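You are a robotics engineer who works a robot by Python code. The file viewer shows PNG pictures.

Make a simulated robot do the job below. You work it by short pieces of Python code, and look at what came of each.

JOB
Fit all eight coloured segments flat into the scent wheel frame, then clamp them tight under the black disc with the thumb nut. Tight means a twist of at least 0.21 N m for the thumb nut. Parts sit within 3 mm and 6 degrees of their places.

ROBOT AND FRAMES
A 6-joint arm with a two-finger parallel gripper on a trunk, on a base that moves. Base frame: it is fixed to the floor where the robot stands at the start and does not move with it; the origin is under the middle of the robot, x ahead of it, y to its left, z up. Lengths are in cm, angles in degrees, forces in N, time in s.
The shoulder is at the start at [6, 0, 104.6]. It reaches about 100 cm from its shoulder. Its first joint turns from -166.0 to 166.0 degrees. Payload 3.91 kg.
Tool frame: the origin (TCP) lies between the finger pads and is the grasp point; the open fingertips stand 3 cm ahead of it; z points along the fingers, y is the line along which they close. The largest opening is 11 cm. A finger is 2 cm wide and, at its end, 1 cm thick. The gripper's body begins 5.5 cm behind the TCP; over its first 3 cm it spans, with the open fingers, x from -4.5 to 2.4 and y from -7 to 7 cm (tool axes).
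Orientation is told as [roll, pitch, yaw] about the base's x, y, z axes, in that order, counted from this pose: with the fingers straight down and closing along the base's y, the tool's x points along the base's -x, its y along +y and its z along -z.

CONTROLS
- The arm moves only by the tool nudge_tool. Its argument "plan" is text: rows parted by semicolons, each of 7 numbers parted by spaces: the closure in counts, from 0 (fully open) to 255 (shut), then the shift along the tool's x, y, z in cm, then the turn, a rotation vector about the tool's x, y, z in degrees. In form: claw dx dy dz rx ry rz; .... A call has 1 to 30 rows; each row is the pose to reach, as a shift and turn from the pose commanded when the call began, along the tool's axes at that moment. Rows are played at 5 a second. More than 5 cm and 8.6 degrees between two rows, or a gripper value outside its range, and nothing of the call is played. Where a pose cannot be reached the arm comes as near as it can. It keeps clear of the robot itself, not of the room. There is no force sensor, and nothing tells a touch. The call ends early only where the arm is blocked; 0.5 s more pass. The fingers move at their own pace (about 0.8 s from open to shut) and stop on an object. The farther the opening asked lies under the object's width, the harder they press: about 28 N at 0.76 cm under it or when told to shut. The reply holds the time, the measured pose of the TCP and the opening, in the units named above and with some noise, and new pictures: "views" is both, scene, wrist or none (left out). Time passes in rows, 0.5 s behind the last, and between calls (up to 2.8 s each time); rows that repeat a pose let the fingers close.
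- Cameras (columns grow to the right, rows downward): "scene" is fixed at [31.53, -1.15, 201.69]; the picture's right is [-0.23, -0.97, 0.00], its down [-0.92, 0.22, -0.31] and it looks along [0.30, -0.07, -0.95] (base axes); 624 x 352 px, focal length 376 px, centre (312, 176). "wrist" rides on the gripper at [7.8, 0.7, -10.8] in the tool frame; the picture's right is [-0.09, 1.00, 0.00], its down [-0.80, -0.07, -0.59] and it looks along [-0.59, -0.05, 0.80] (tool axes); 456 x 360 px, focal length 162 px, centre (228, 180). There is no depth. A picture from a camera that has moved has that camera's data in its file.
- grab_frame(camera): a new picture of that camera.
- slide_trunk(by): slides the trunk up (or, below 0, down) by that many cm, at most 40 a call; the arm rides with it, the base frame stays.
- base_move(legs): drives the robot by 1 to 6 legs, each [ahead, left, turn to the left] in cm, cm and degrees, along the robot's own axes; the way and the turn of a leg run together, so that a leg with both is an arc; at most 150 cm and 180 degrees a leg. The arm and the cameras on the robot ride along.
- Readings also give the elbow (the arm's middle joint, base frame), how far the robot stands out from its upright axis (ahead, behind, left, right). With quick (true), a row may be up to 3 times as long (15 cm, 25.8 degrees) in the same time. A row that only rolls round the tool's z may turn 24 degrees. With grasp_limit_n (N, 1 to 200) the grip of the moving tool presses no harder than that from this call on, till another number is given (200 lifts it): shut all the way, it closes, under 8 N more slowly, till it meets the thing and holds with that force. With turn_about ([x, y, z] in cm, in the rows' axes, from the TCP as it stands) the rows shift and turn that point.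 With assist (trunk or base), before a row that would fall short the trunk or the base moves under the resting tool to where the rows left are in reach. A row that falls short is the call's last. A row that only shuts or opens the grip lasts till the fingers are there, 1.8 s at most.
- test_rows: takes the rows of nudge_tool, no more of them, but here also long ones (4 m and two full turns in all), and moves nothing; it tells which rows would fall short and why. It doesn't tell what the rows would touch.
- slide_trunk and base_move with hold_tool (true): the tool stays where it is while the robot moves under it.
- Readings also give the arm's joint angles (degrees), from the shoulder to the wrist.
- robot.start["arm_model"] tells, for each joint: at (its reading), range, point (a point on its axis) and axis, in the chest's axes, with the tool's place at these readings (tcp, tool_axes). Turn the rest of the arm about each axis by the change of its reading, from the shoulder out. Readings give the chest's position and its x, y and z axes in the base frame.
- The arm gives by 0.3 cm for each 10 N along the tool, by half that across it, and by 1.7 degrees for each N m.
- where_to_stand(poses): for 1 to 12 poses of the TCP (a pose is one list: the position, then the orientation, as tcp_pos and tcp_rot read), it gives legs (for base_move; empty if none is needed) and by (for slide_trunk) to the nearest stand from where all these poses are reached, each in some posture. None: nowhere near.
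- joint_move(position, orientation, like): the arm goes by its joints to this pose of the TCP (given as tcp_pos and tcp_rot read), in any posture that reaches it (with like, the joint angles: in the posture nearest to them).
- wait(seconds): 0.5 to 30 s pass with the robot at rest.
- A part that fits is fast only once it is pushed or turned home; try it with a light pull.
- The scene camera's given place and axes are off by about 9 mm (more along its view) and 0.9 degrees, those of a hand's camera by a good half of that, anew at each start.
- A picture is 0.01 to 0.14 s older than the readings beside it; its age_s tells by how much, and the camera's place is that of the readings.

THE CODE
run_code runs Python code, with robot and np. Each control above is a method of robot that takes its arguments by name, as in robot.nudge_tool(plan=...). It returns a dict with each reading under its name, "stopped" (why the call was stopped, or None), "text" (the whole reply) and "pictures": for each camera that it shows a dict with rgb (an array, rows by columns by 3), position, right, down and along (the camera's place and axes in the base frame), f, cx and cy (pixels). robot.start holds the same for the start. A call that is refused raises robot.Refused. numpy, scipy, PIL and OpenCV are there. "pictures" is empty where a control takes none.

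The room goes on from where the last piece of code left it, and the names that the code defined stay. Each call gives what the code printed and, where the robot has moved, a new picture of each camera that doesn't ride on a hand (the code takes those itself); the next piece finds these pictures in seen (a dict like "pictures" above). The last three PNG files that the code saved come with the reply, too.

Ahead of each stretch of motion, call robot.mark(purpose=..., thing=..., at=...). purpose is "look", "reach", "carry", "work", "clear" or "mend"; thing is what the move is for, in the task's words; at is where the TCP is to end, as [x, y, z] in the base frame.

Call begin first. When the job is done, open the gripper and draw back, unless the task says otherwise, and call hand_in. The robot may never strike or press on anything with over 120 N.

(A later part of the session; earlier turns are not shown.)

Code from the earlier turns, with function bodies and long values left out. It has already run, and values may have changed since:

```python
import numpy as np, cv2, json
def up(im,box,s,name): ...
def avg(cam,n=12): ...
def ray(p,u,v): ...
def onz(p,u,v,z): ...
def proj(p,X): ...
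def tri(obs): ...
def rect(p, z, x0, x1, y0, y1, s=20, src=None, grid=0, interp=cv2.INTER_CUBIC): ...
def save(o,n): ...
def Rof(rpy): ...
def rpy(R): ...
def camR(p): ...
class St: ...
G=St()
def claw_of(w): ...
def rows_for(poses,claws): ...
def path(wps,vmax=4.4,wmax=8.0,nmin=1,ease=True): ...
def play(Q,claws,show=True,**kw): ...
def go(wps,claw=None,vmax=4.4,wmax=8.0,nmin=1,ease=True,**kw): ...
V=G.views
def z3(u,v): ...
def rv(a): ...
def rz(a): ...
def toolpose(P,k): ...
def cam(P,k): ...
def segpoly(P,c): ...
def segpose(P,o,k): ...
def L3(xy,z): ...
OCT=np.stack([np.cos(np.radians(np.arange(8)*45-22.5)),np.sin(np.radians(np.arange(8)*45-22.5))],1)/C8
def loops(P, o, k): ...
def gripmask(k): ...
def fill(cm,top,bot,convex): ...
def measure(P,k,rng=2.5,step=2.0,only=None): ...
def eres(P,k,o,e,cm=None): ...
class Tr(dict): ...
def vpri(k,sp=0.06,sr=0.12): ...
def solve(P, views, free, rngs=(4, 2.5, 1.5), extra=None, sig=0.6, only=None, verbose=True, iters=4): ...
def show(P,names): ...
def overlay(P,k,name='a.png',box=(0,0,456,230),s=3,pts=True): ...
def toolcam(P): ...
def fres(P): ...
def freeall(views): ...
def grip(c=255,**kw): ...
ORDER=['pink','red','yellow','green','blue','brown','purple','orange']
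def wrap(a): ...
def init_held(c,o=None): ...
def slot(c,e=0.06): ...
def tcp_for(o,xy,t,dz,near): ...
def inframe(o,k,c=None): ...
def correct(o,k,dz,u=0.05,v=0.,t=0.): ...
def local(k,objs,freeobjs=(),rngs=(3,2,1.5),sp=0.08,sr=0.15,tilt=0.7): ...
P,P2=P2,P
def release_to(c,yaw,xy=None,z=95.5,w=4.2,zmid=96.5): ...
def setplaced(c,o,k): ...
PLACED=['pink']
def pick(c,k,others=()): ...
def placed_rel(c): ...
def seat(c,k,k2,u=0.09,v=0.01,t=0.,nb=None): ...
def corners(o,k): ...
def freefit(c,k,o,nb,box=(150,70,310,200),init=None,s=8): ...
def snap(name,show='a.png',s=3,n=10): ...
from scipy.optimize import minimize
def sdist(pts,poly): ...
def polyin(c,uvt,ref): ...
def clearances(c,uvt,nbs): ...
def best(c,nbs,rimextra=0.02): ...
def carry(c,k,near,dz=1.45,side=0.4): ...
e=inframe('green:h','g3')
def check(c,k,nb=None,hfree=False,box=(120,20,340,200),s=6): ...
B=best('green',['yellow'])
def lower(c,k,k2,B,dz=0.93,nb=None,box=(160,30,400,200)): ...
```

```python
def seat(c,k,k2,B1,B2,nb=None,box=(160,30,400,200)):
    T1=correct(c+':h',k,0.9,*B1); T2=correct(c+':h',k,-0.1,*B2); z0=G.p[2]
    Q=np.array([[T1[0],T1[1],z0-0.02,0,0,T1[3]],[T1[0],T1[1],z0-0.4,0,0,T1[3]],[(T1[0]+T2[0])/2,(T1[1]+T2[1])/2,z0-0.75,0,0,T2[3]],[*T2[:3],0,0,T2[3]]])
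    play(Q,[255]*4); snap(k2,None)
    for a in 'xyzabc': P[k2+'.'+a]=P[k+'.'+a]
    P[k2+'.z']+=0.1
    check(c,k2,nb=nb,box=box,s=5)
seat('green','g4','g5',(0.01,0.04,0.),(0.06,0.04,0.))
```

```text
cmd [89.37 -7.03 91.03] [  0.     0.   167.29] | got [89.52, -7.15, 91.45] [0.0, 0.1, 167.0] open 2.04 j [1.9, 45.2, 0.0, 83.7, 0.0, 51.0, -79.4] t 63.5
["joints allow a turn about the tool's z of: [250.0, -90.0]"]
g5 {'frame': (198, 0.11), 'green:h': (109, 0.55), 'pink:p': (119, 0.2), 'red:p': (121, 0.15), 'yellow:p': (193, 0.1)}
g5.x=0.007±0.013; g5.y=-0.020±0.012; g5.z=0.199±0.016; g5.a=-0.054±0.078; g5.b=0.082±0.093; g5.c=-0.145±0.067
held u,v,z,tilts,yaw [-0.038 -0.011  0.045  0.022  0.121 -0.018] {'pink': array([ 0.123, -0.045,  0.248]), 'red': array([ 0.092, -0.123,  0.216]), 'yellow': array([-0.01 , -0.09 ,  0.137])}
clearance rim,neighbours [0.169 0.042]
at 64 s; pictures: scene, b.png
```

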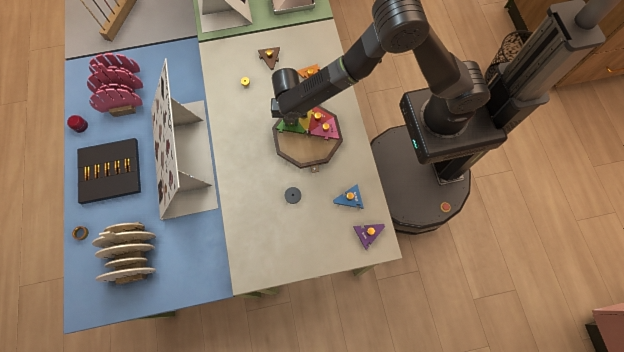

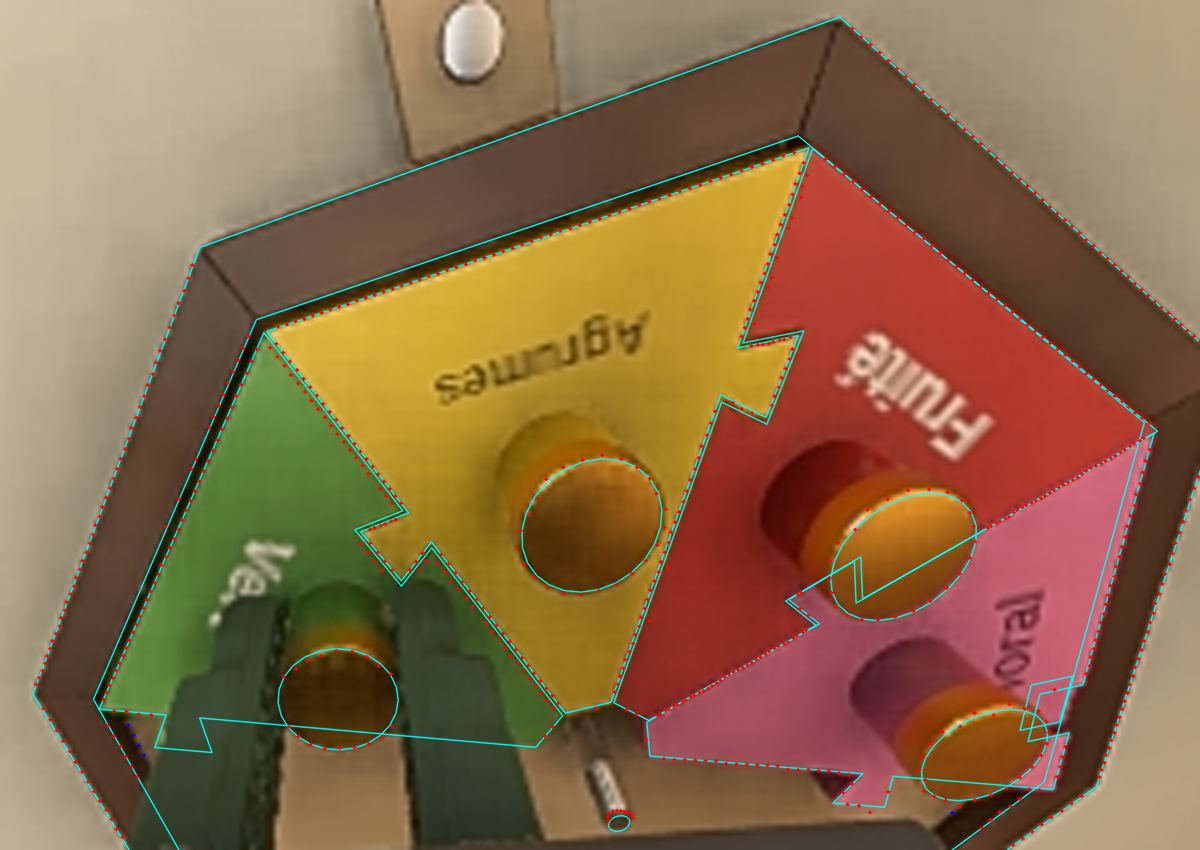

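```python
def settle(c,k,k2,du,dv,box=(160,30,400,200)):
    d=rz(slot(c)[1])@[du,dv,0.17]
    play(np.array([[*(G.p+d),*G.rpy]]),[255]); snap(k2,None)
    for a in 'xyzabc': P[k2+'.'+a]=P[k+'.'+a]
    P[k2+'.z']-=0.12
    check(c,k2,box=box,s=5); setplaced(c,c+':h',k2); PLACED.append(c)
settle('green','g5','g6',0.10,0.02)
release_to('blue',175,w=5)
snap('b1')
local('b1',['blue:t','frame','purple:t'],['blue:t'],rngs=(4,3,2,1.5),sp=0.06,sr=0.1)
overlay(P,'b1','c.png')
```

```text
cmd [89.43 -6.95 91.2 ] [  0.     0.   167.29] | got [89.65, -6.94, 91.37] [0.0, 0.2, 167.0] open 2.04 j [2.0, 45.3, 0.0, 83.5, -0.1, 51.2, -79.5] t 64.1
["joints allow a turn about the tool's z of: [250.0, -90.0]"]
g6 {'frame': (181, 0.11), 'green:h': (109, 0.39), 'pink:p': (118, 0.2), 'red:p': (150, 0.21), 'yellow:p': (191, 0.12)}
g6.x=0.045±0.013; g6.y=-0.010±0.012; g6.z=0.020±0.016; g6.a=-0.142±0.080; g6.b=0.112±0.092; g6.c=-0.150±0.069
held u,v,z,tilts,yaw [ 0.091 -0.013  0.036 -0.021  0.202 -0.023] {'pink': array([ 0.126, -0.039,  0.331]), 'red': array([ 0.094, -0.134,  0.321]), 'yellow': array([ 0.023, -0.057, -0.223])}
clearance rim,neighbours [ 0.057 -0.009]
["joints allow a turn about the tool's z of: [250.0, -90.0]"]
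cmd [ 60.19 -19.41  95.5 ] [  0.   0. 175.] | got [60.3, -19.36, 95.68] [0.2, 0.1, 175.0] open 5.05 j [-36.4, 33.5, 0.0, 96.5, 0.1, 50.1, -49.2] t 67.8
["joints allow a turn about the tool's z of: [220.0, -120.0]"]
b1 {'blue:t': (102, 0.11), 'purple:t': (25, 0.17)}
b1.x=-0.022±0.041; b1.y=0.028±0.042; b1.z=-0.004±0.039; b1.a=0.006±0.098; b1.b=0.012±0.093; b1.c=-0.018±0.098; blue:t.x=60.221±0.033; blue:t.y=-19.454±0.044; blue:t.t=-91.450±0.230
at 68 s; pictures: scene, b.png, a.png, c.png
```

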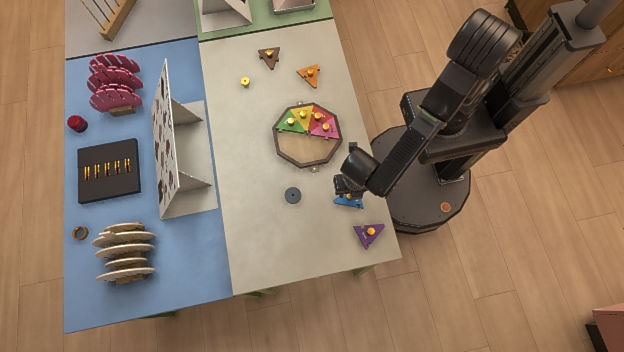

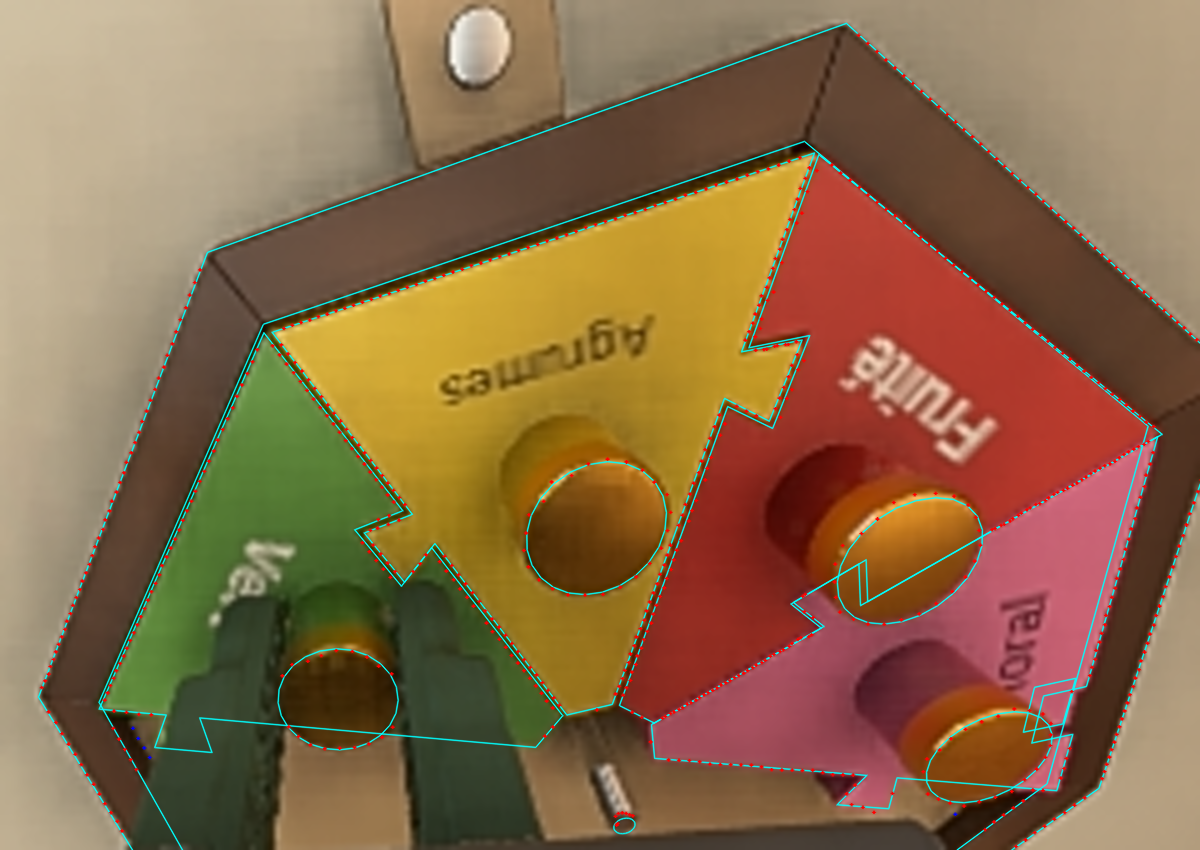

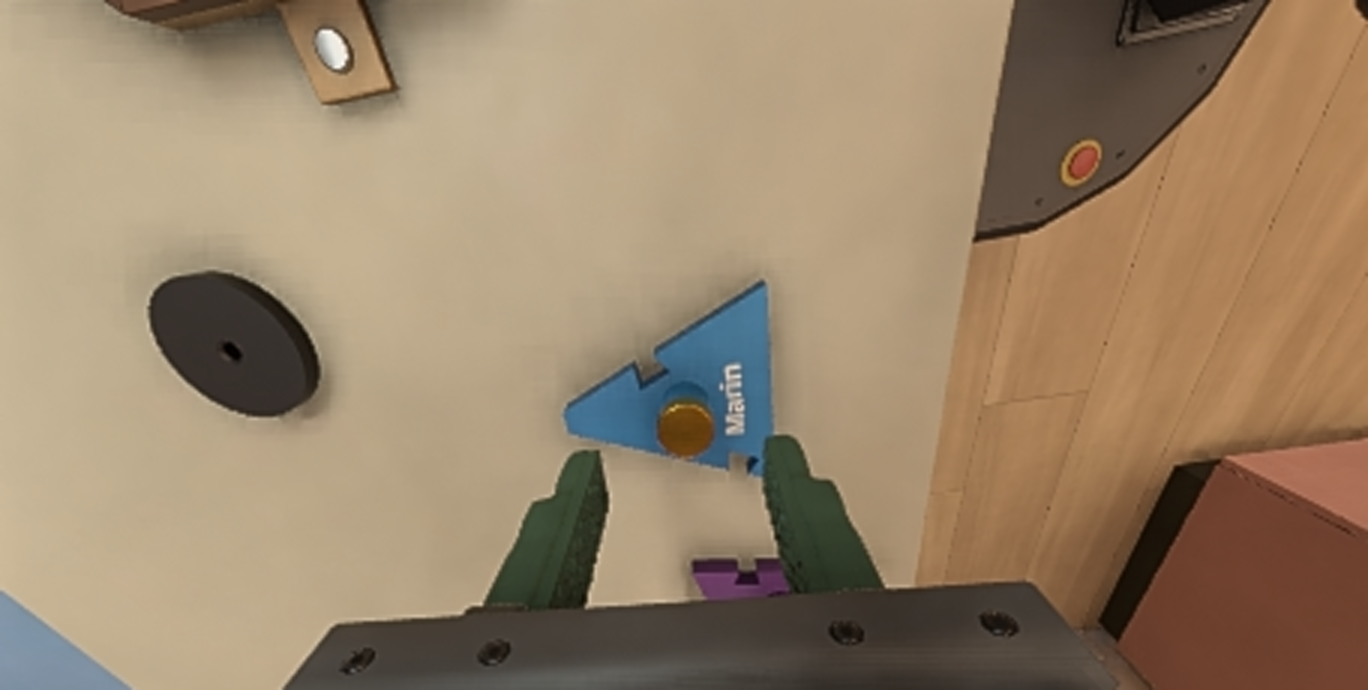

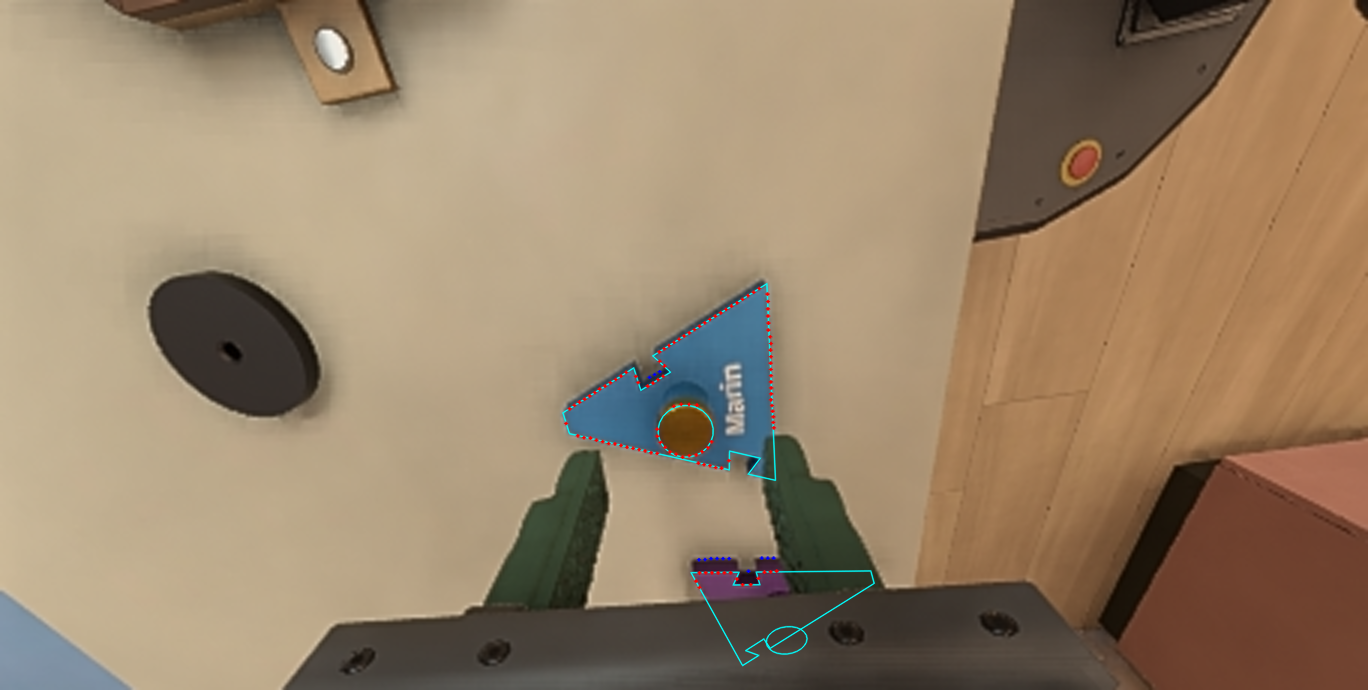

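```python
pick('blue','b2',[])
```

```text
cmd [ 60.22 -19.45  90.23] [  0.   0. 175.] | got [60.31, -19.45, 90.24] [0.0, 0.4, 175.0] open 2.08 j [-36.6, 39.3, 0.0, 98.8, -0.5, 42.0, -48.6] t 69.7
["joints allow a turn about the tool's z of: [220.0, -120.0]"]
b2 {'blue:h': (159, 0.14)}
b2.x=0.000±0.040; b2.y=0.000±0.040; b2.z=-0.000±0.040; b2.a=-0.000±0.080; b2.b=0.000±0.080; b2.c=0.000±0.080; blue:h.x=0.003±0.014; blue:h.y=0.003±0.010; blue:h.t=93.466±0.146; blue:h.z=-3.283±0.039; blue:h.a=0.028±0.335; blue:h.b=-0.181±0.323
at 70 s; pictures: scene, b.png
```

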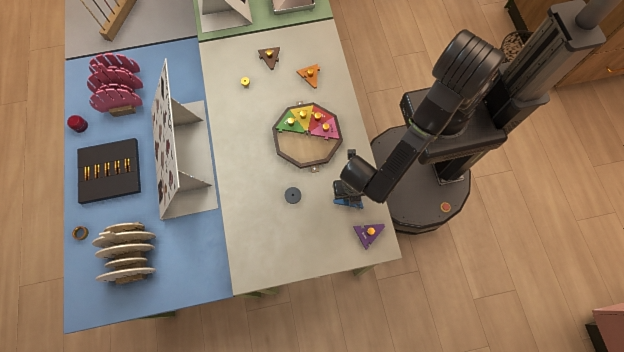

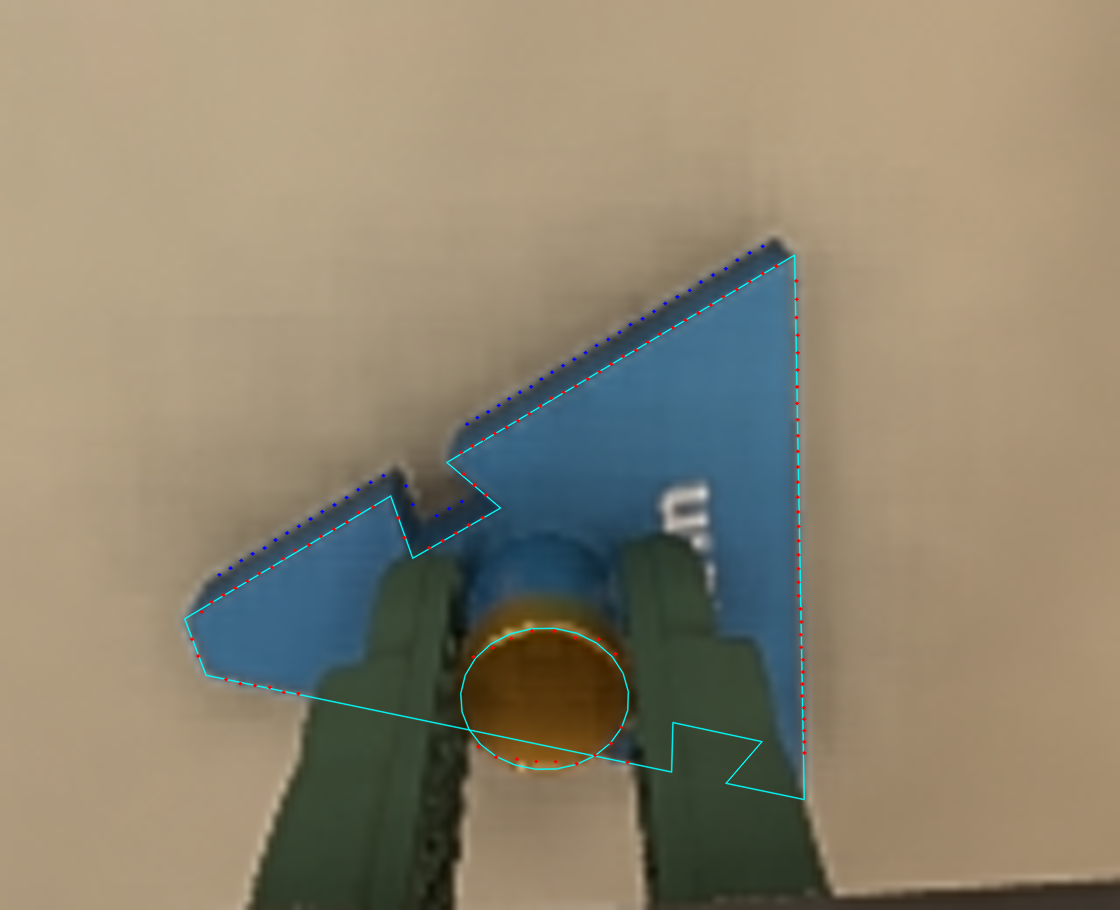

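```python
def check(c,k,nb=None,hfree=False,box=(120,20,340,200),s=6):
    V[k]['objs']=['frame',c+':h']+[x+':p' for x in PLACED]; fr=vpri(k,0.12,0.15)
    for x in PLACED:
        o=x+':p'; fr.update({o+'.x':(None,.04),o+'.y':(None,.04),o+'.t':(None,.3)})
    solve(P,[k],fr,rngs=(3,2,1.5)); show(P,vpri(k))
    e=inframe(c+':h',k); nb=nb or [PLACED[-1]]
    print('held u,v,z,tilts,yaw',e,{x:placed_rel(x) for x in PLACED}); print('clearance rim,neighbours',clearances(c,e[[0,1,5]],nb).round(3))
    overlay(P,k,'b.png',box,s)
np.set_printoptions(suppress=True)
carry('blue','b3',-5)
check('blue','b3',box=(60,30,300,210),s=5); B=best('blue',['green'])
```

```text
cmd [84.99 -5.03 92.64] [ 0.    0.   -4.71] | got [85.19, -5.08, 92.65] [0.4, -0.1, -4.6] open 2.08 j [-2.8, 45.1, 0.0, 80.7, -0.1, 53.8, 96.9] t 75.7
["joints allow a turn about the tool's z of: [70.0, -270.0]"]
b3 {'frame': (520, 0.25), 'blue:h': (132, 0.26), 'pink:p': (128, 0.17), 'red:p': (59, 0.7), 'yellow:p': (24, 0.13), 'green:p': (13, 0.31)}
b3.x=0.048±0.012; b3.y=0.049±0.010; b3.z=-0.095±0.020; b3.a=0.115±0.072; b3.b=0.017±0.078; b3.c=0.163±0.046
held u,v,z,tilts,yaw [ 0.097 -0.045  1.355 -0.163 -0.132  0.163] {'pink': array([ 0.115, -0.055,  0.327]), 'red': array([ 0.12 , -0.117,  0.233]), 'yellow': array([ 0.022, -0.035, -0.247]), 'green': array([ 0.079, -0.034,  0.071])}
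clearance rim,neighbours [0.041 0.018]
best [ 0.056 -0.012  0.015] clear [0.093 0.067]
at 76 s; pictures: scene, a.png, b.png
```

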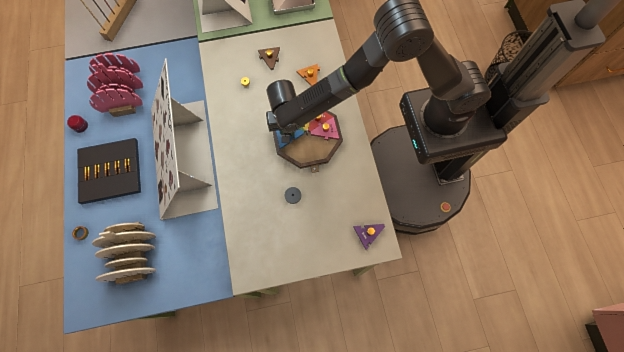

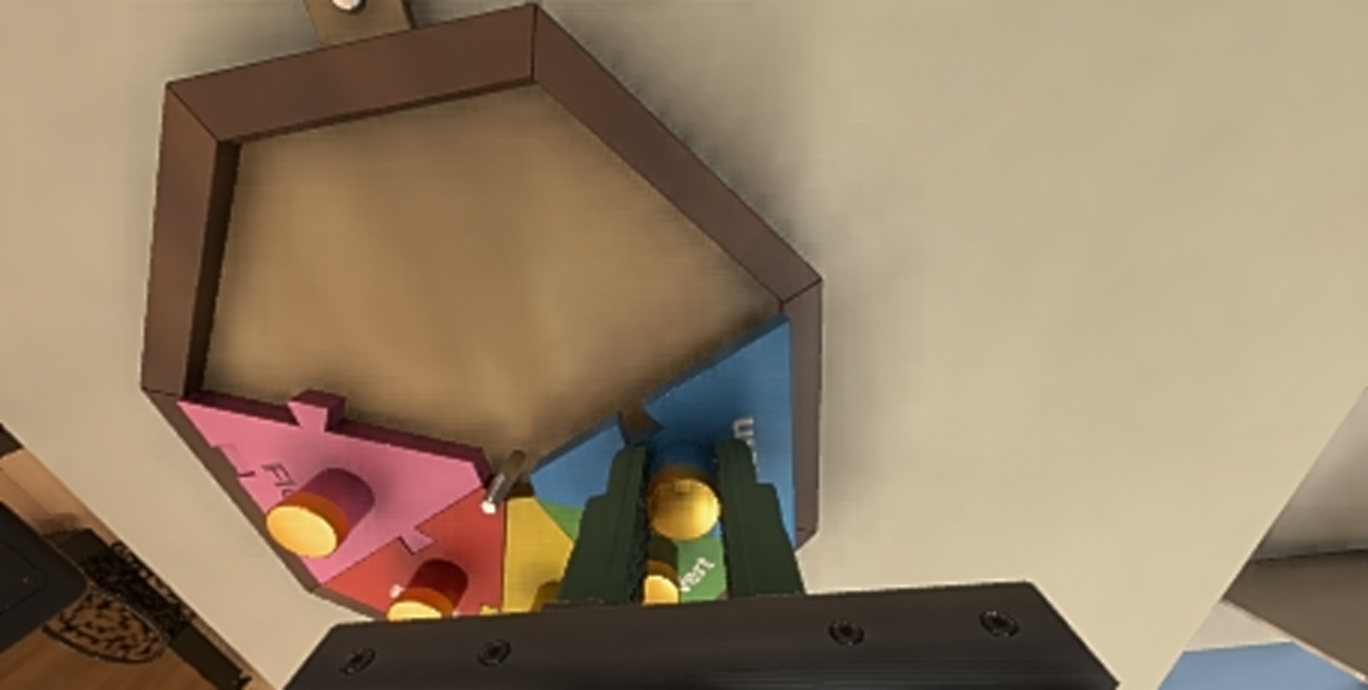

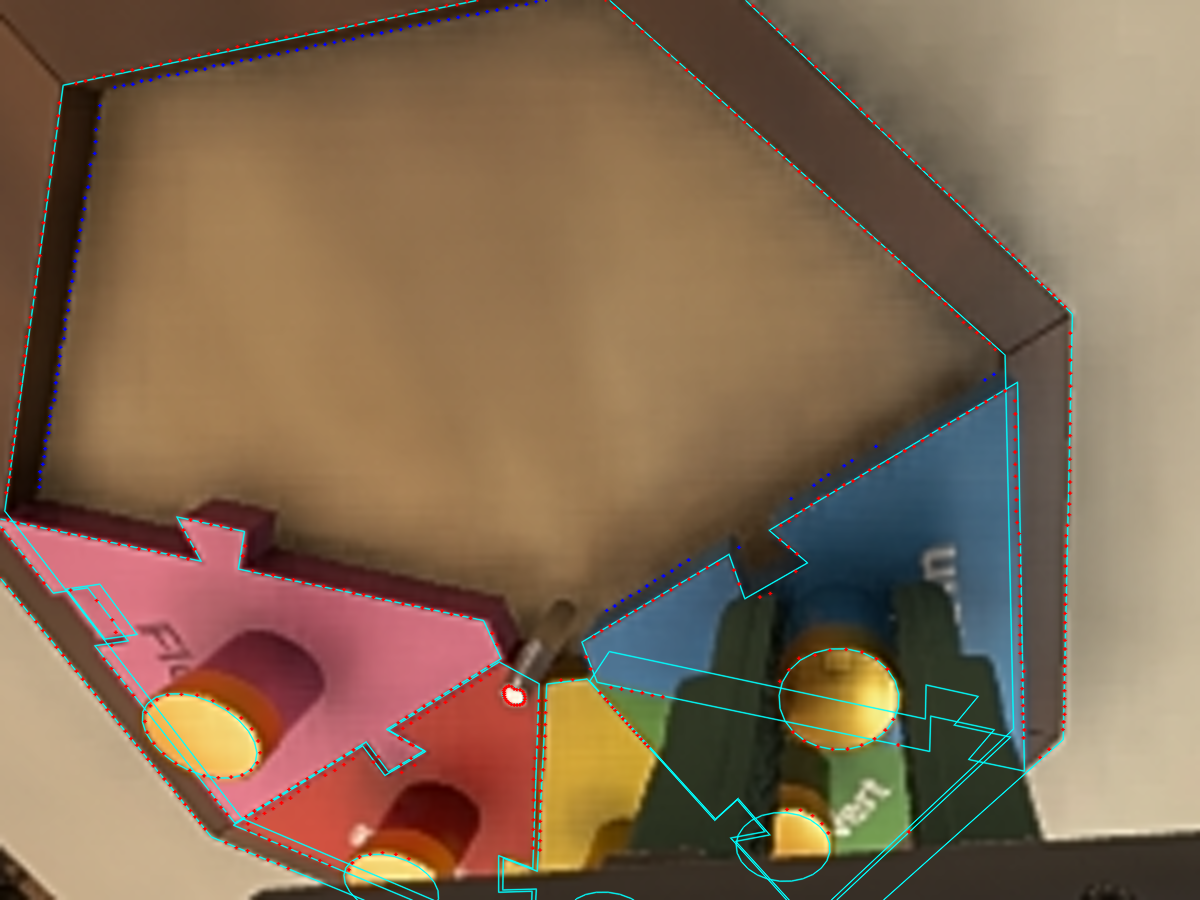

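```python
lower('blue','b3','b4',(0.06,-0.015,0.05),dz=0.9,box=(60,30,300,210))
```

```text
cmd [84.96 -5.07 92.19] [ 0.    0.   -4.83] | got [85.1, -4.86, 92.34] [0.4, -0.1, -4.6] open 2.08 j [-2.9, 45.5, 0.0, 80.8, -0.1, 53.3, 97.0] t 76.6
["joints allow a turn about the tool's z of: [70.0, -270.0]"]
b4 {'frame': (525, 0.25), 'blue:h': (149, 0.18), 'pink:p': (130, 0.18), 'red:p': (47, 1.2), 'yellow:p': (25, 0.11), 'green:p': (11, 0.16)}
b4.x=0.032±0.011; b4.y=0.079±0.009; b4.z=-0.075±0.020; b4.a=0.102±0.070; b4.b=0.028±0.078; b4.c=0.267±0.045
held u,v,z,tilts,yaw [ 0.089  0.002  0.92  -0.152 -0.119  0.154] {'pink': array([ 0.113, -0.059,  0.323]), 'red': array([ 0.149, -0.102,  0.165]), 'yellow': array([ 0.018, -0.037, -0.247]), 'green': array([ 0.072, -0.045,  0.115])}
clearance rim,neighbours [0.05  0.017]
at 77 s; pictures: scene, b.png
```

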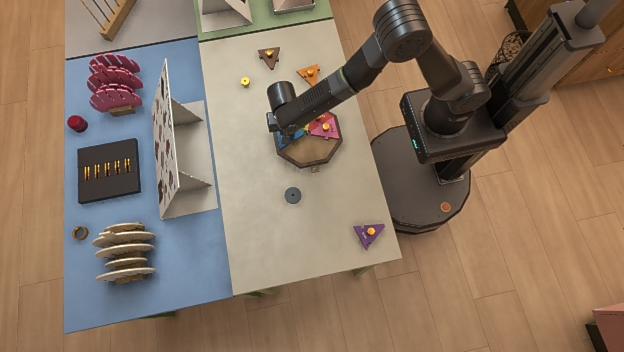

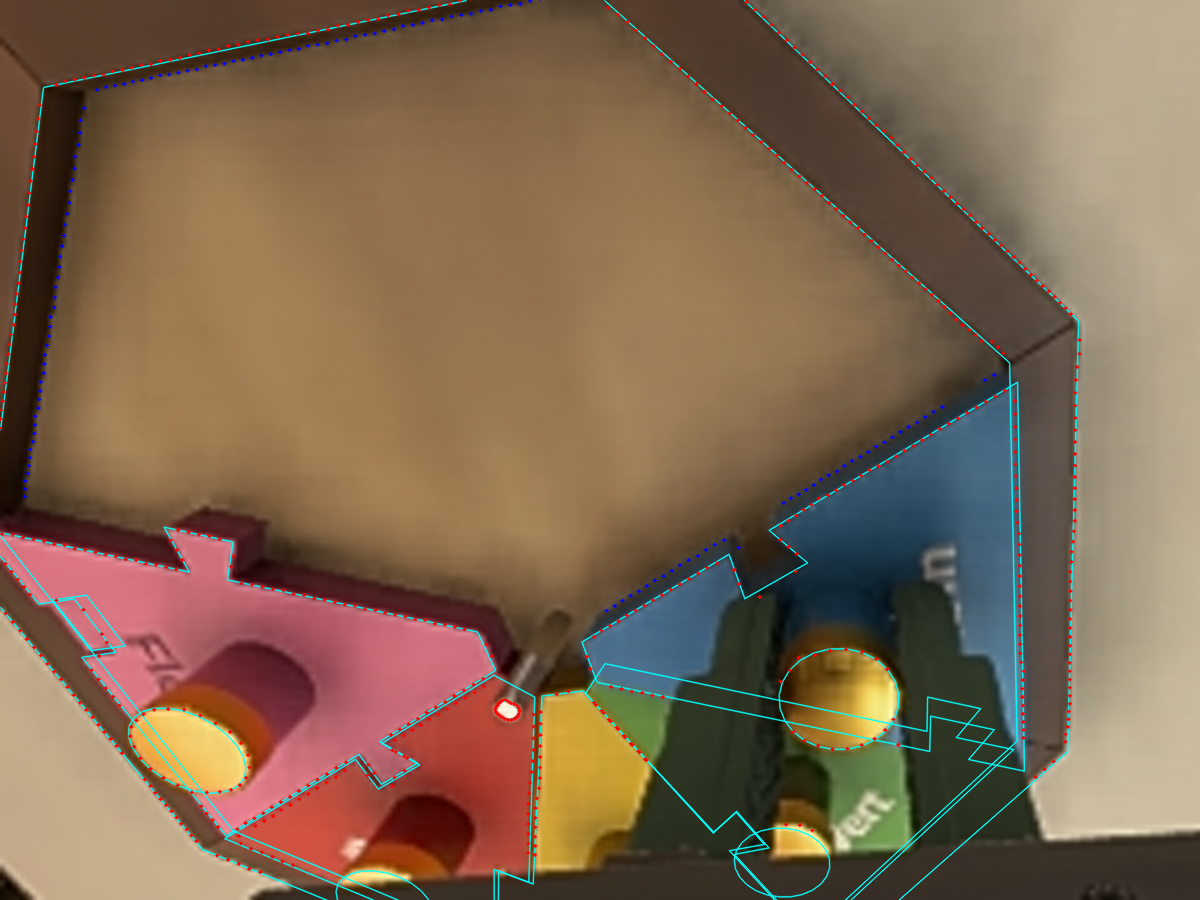

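```python
seat('blue','b4','b5',(0.02,0.0,0.05),(0.09,0.0,0.05),box=(60,30,300,210))
```

```text
cmd [84.97 -5.07 91.17] [ 0.    0.   -4.93] | got [85.05, -4.88, 91.38] [-0.1, 0.1, -4.9] open 2.08 j [-2.8, 46.6, 0.0, 80.8, 0.1, 52.6, 97.2] t 77.7
["joints allow a turn about the tool's z of: [70.0, -270.0]"]
b5 {'frame': (566, 0.26), 'blue:h': (156, 0.16), 'pink:p': (132, 0.16), 'red:p': (41, 0.51), 'yellow:p': (22, 0.16), 'green:p': (14, 0.09)}
b5.x=0.027±0.010; b5.y=0.068±0.008; b5.z=0.009±0.018; b5.a=-0.199±0.065; b5.b=0.044±0.077; b5.c=0.048±0.043
held u,v,z,tilts,yaw [ 0.061  0.005 -0.016 -0.143  0.183 -0.169] {'pink': array([ 0.114, -0.067,  0.31 ]), 'red': array([ 0.191, -0.061,  0.204]), 'yellow': array([ 0.014, -0.044, -0.229]), 'green': array([ 0.069, -0.056,  0.146])}
clearance rim,neighbours [0.077 0.047]
at 78 s; pictures: scene, b.png
```

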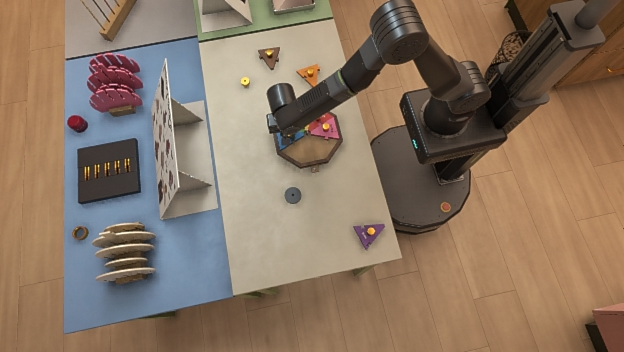

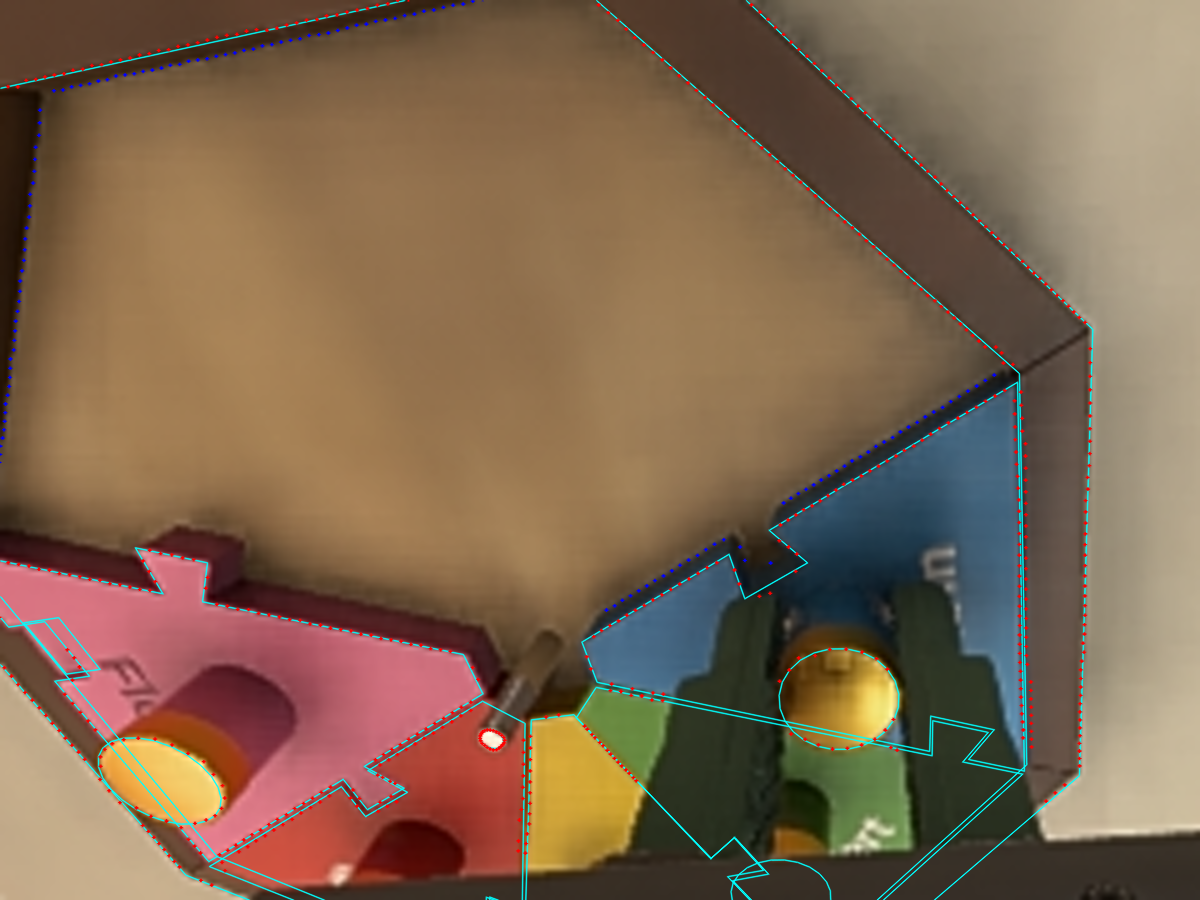

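```python
setplaced('blue','blue:h','b5'); PLACED.append('blue')
xy,t=slot('red',0.092); P['red:p.x'],P['red:p.y']=xy+(rz(t)@[0,-0.12,0])[:2]
release_to('brown',35,w=5)
snap('n1')
local('n1',['brown:t','orange:t'],['brown:t'],rngs=(4,3,2,1.5),sp=0.04,sr=0.08)
overlay(P,'n1','c.png')
```

```text
["joints allow a turn about the tool's z of: [70.0, -270.0]"]
cmd [118.36  -5.24  95.5 ] [ 0.  0. 35.] | got [118.42, -5.04, 95.68] [-0.1, -0.1, 35.1] open 5.06 j [28.8, 55.6, 0.0, 53.8, -0.1, 70.4, 25.7] t 81.5
["joints allow a turn about the tool's z of: [140.0, -190.0]"]
n1 {'brown:t': (123, 0.14), 'orange:t': (7, 0.06)}
n1.x=-0.028±0.021; n1.y=-0.002±0.040; n1.z=0.010±0.034; n1.a=-0.002±0.079; n1.b=0.019±0.076; n1.c=-0.015±0.078; brown:t.x=118.436±0.027; brown:t.y=-5.450±0.043; brown:t.t=-3.859±0.208
at 82 s; pictures: scene, a.png, c.png
```

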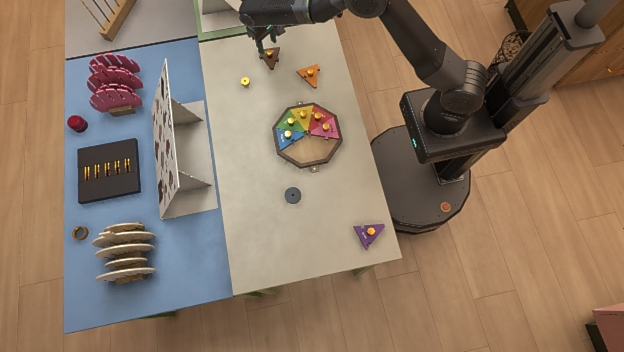

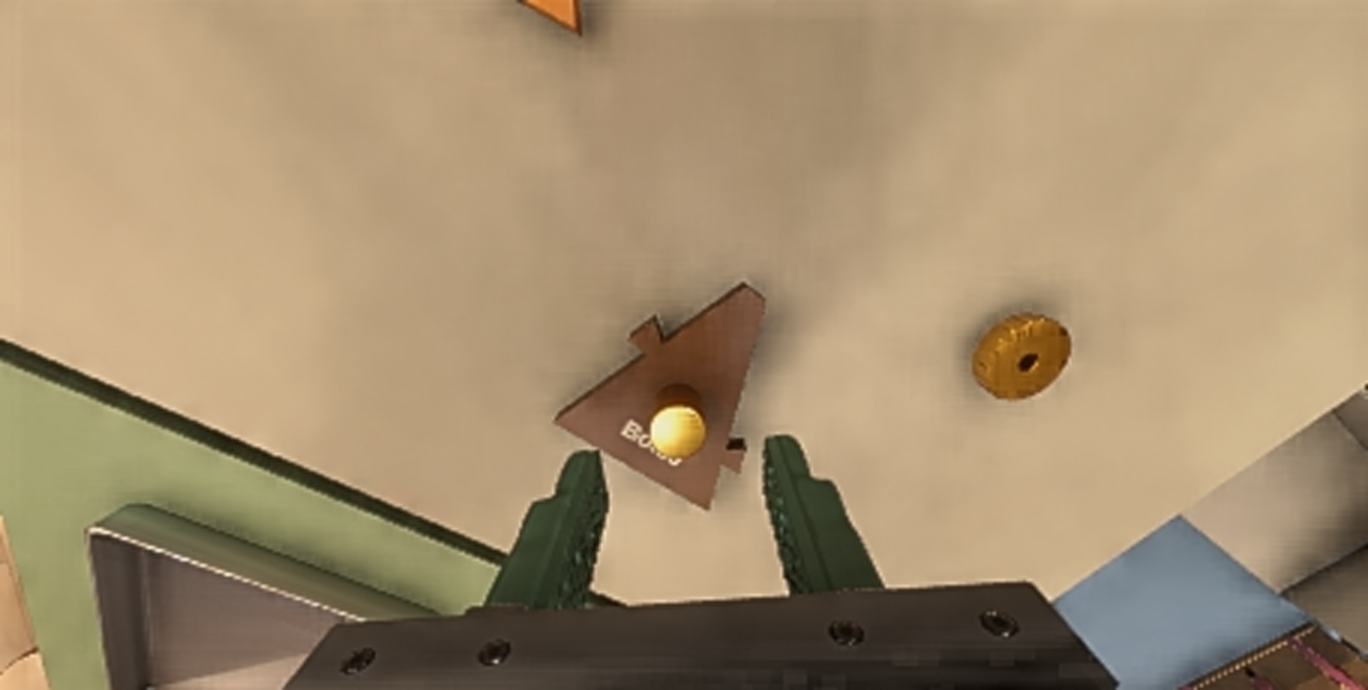

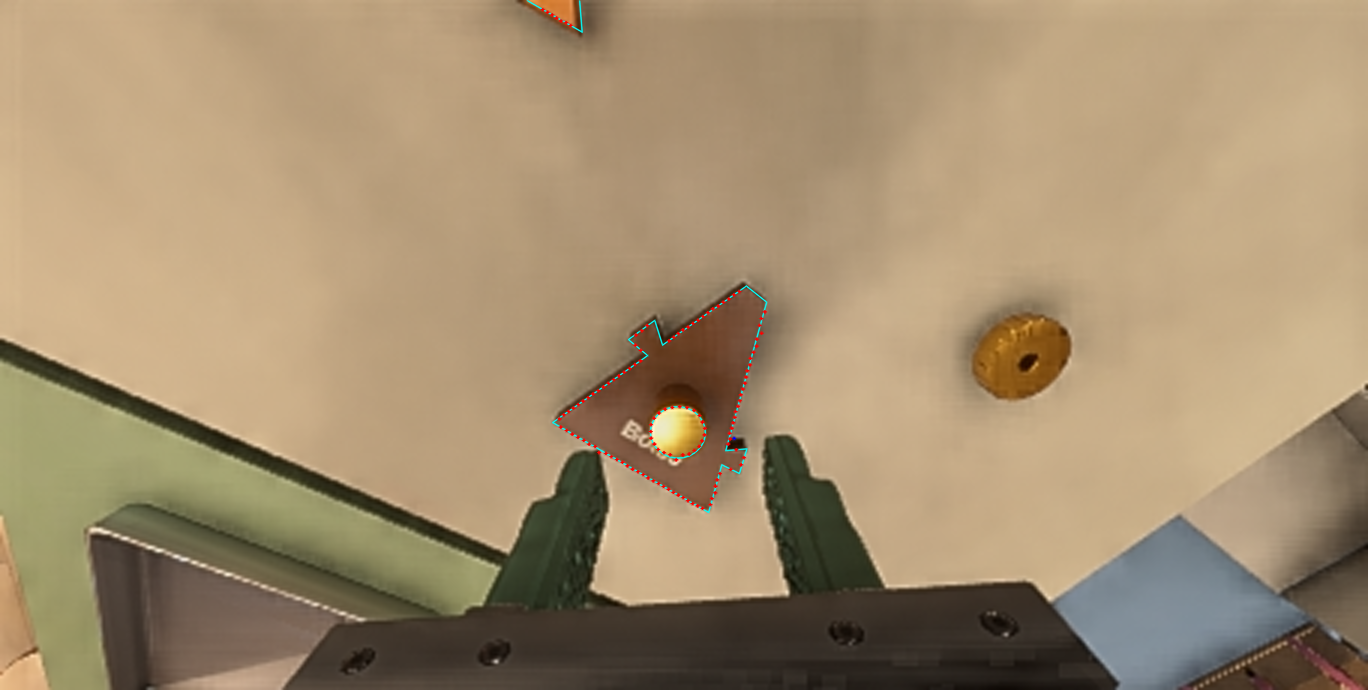

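```python
pick('brown','n2',[])
ok=abs(P['brown:h.a'])<1 and abs(P['brown:h.b'])<1 and 1.95<G.r['opening']<2.2 and abs(P['brown:h.z']+3.27)<0.15
os_=overlay(P,'n2','c.png',(150,70,310,200),7)
if ok:
    carry('brown','n3',172)
    check('brown','n3',box=(60,0,340,210),s=4); B=best('brown',['blue'])
```

```text
cmd [118.44  -5.45  90.23] [ 0.  0. 35.] | got [118.56, -5.33, 90.44] [-0.1, 0.0, 35.1] open 2.06 j [29.0, 59.2, 0.0, 56.0, -0.1, 64.8, 25.5] t 83.4
["joints allow a turn about the tool's z of: [140.0, -190.0]"]
n2 {'brown:h': (163, 0.11)}
n2.x=0.000±0.040; n2.y=0.000±0.040; n2.z=0.000±0.040; n2.a=0.000±0.080; n2.b=0.000±0.080; n2.c=0.000±0.080; brown:h.x=0.096±0.016; brown:h.y=0.005±0.012; brown:h.t=-38.916±0.148; brown:h.z=-3.290±0.036; brown:h.a=-0.000±0.333; brown:h.b=0.115±0.268
cmd [80.58 -6.79 92.65] [  0.     0.   172.67] | got [80.78, -6.9, 92.72] [0.1, 0.1, 172.6] open 2.06 j [-7.8, 43.4, 0.0, 84.2, -0.1, 52.5, -75.3] t 88.4
["joints allow a turn about the tool's z of: [240.0, -90.0]"]
n3 {'frame': (369, 0.15), 'brown:h': (161, 0.39), 'pink:p': (222, 0.14), 'red:p': (139, 0.09), 'yellow:p': (90, 0.09), 'green:p': (183, 0.26), 'blue:p': (137, 0.12)}
n3.x=0.058±0.014; n3.y=-0.002±0.014; n3.z=0.003±0.009; n3.a=-0.160±0.058; n3.b=0.111±0.064; n3.c=0.011±0.063
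held u,v,z,tilts,yaw [-0.003 -0.029  1.453  0.118  0.128  0.011] {'pink': array([ 0.114, -0.048,  0.251]), 'red': array([ 0.085, -0.123,  0.187]), 'yellow': array([ 0.045, -0.066, -0.287]), 'green': array([ 0.044, -0.068,  0.04 ]), 'blue': array([ 0.089,  0.014, -0.076])}
clearance rim,neighbours [ 0.132 -0.014]
best [0.074 0.007 0.005] clear [0.076 0.049]
at 88 s; pictures: scene, c.png, a.png, b.png
```

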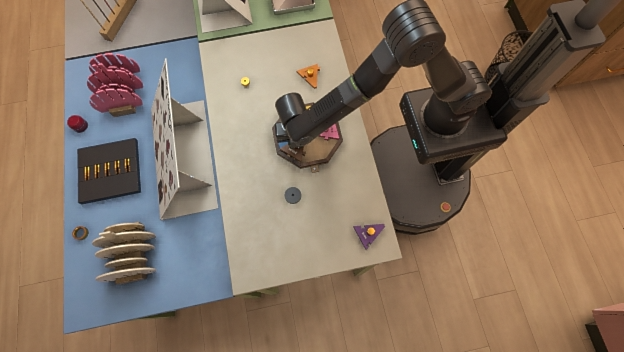

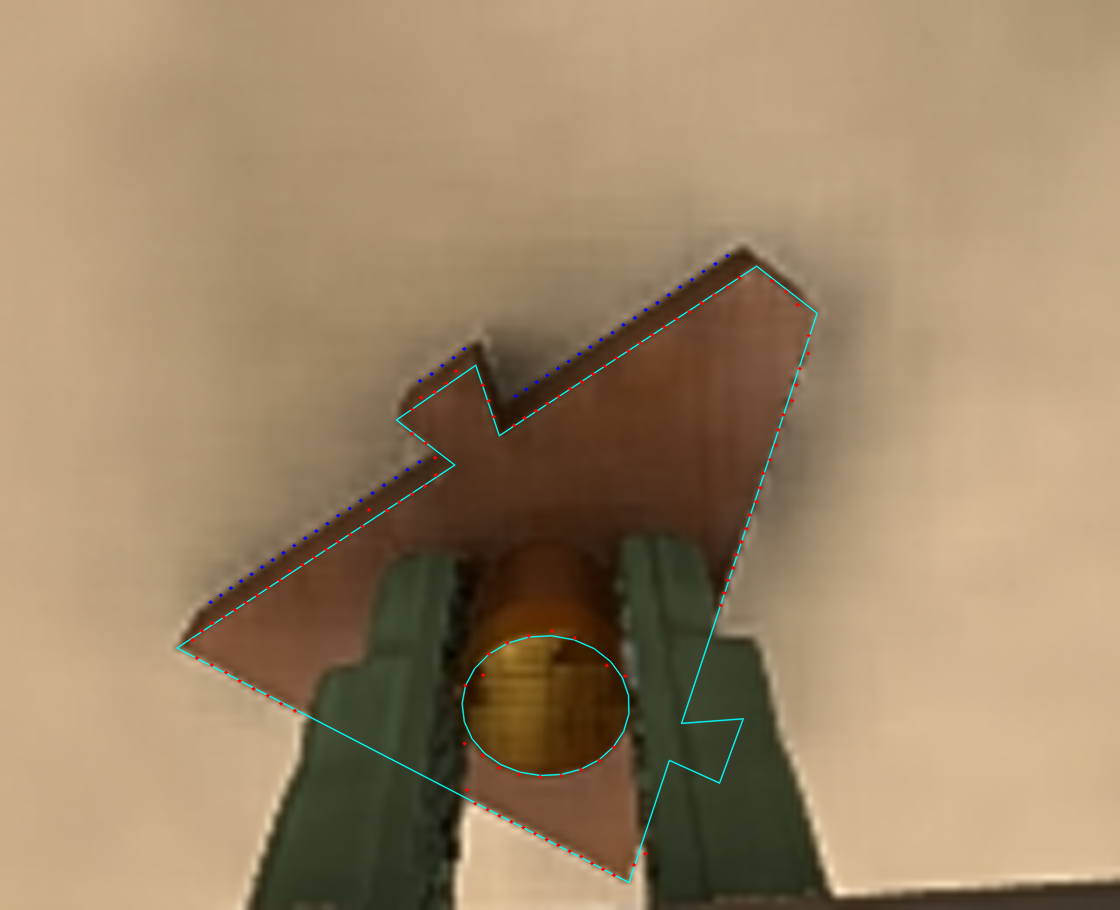

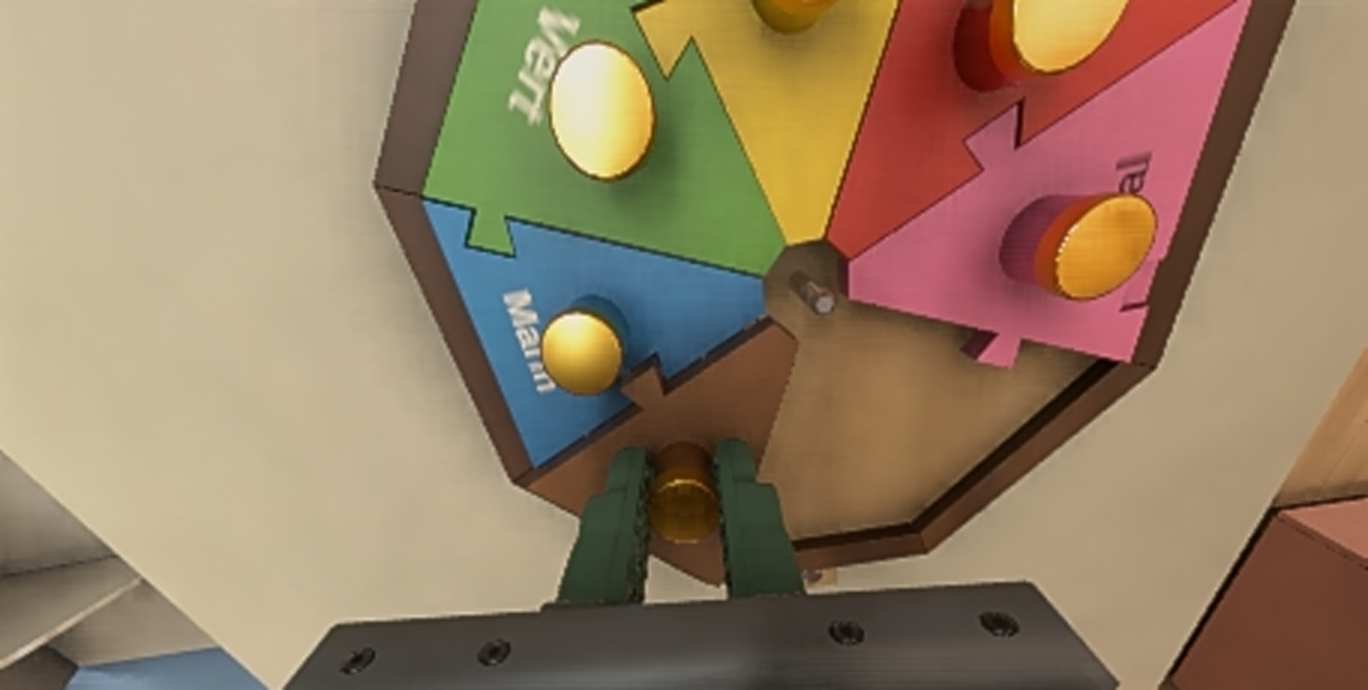

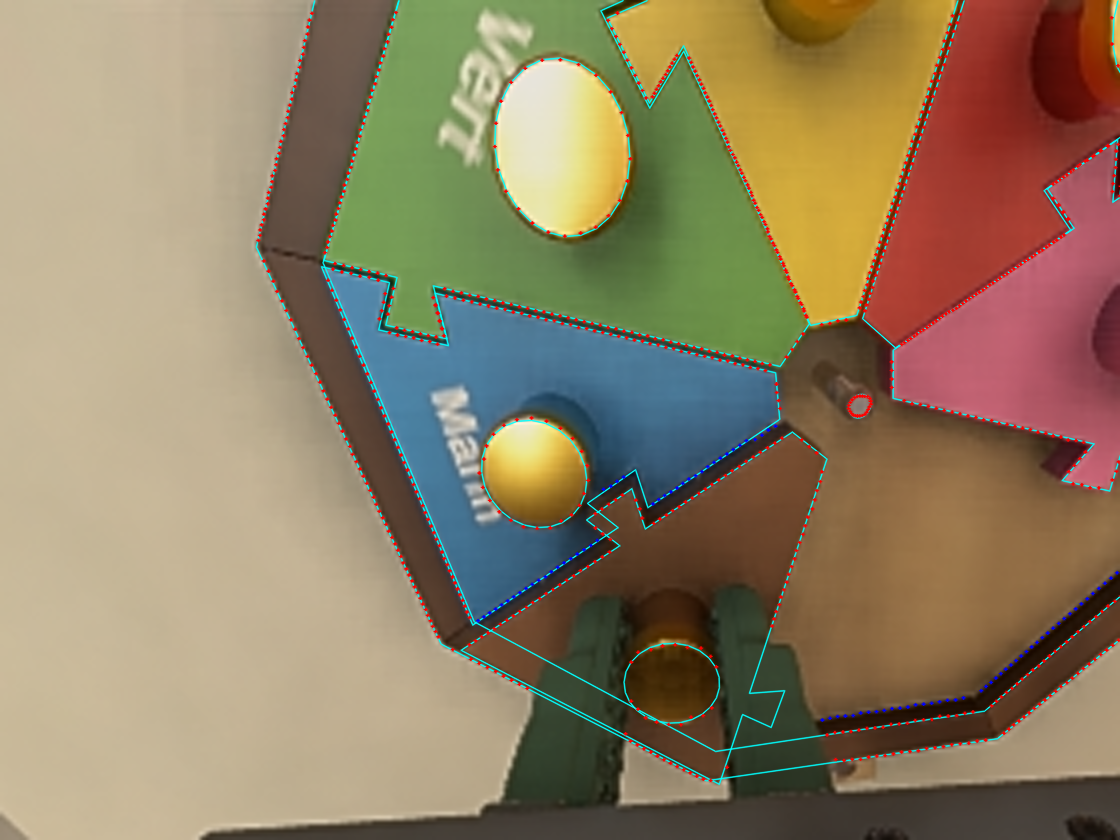

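```python
lower('brown','n3','n4',(0.06,0.0,0.0),dz=0.91,box=(120,20,360,200))
```

```text
cmd [80.51 -6.77 92.11] [  0.     0.   172.66] | got [80.7, -6.68, 92.32] [0.1, 0.1, 172.6] open 2.06 j [-7.9, 44.0, 0.0, 84.2, -0.1, 51.8, -75.2] t 89.3
["joints allow a turn about the tool's z of: [240.0, -90.0]"]
n4 {'frame': (399, 0.14), 'brown:h': (162, 0.16), 'pink:p': (225, 0.15), 'red:p': (141, 0.1), 'yellow:p': (92, 0.08), 'green:p': (187, 0.32), 'blue:p': (141, 0.13)}
n4.x=0.037±0.014; n4.y=0.053±0.013; n4.z=-0.001±0.009; n4.a=-0.135±0.056; n4.b=0.114±0.063; n4.c=0.000±0.060
held u,v,z,tilts,yaw [ 0.115 -0.024  0.906  0.103  0.109 -0.01 ] {'pink': array([ 0.114, -0.047,  0.242]), 'red': array([ 0.083, -0.121,  0.191]), 'yellow': array([ 0.048, -0.07 , -0.305]), 'green': array([ 0.043, -0.072,  0.008]), 'blue': array([ 0.089,  0.008, -0.079])}
clearance rim,neighbours [0.034 0.043]
at 89 s; pictures: scene, b.png
```

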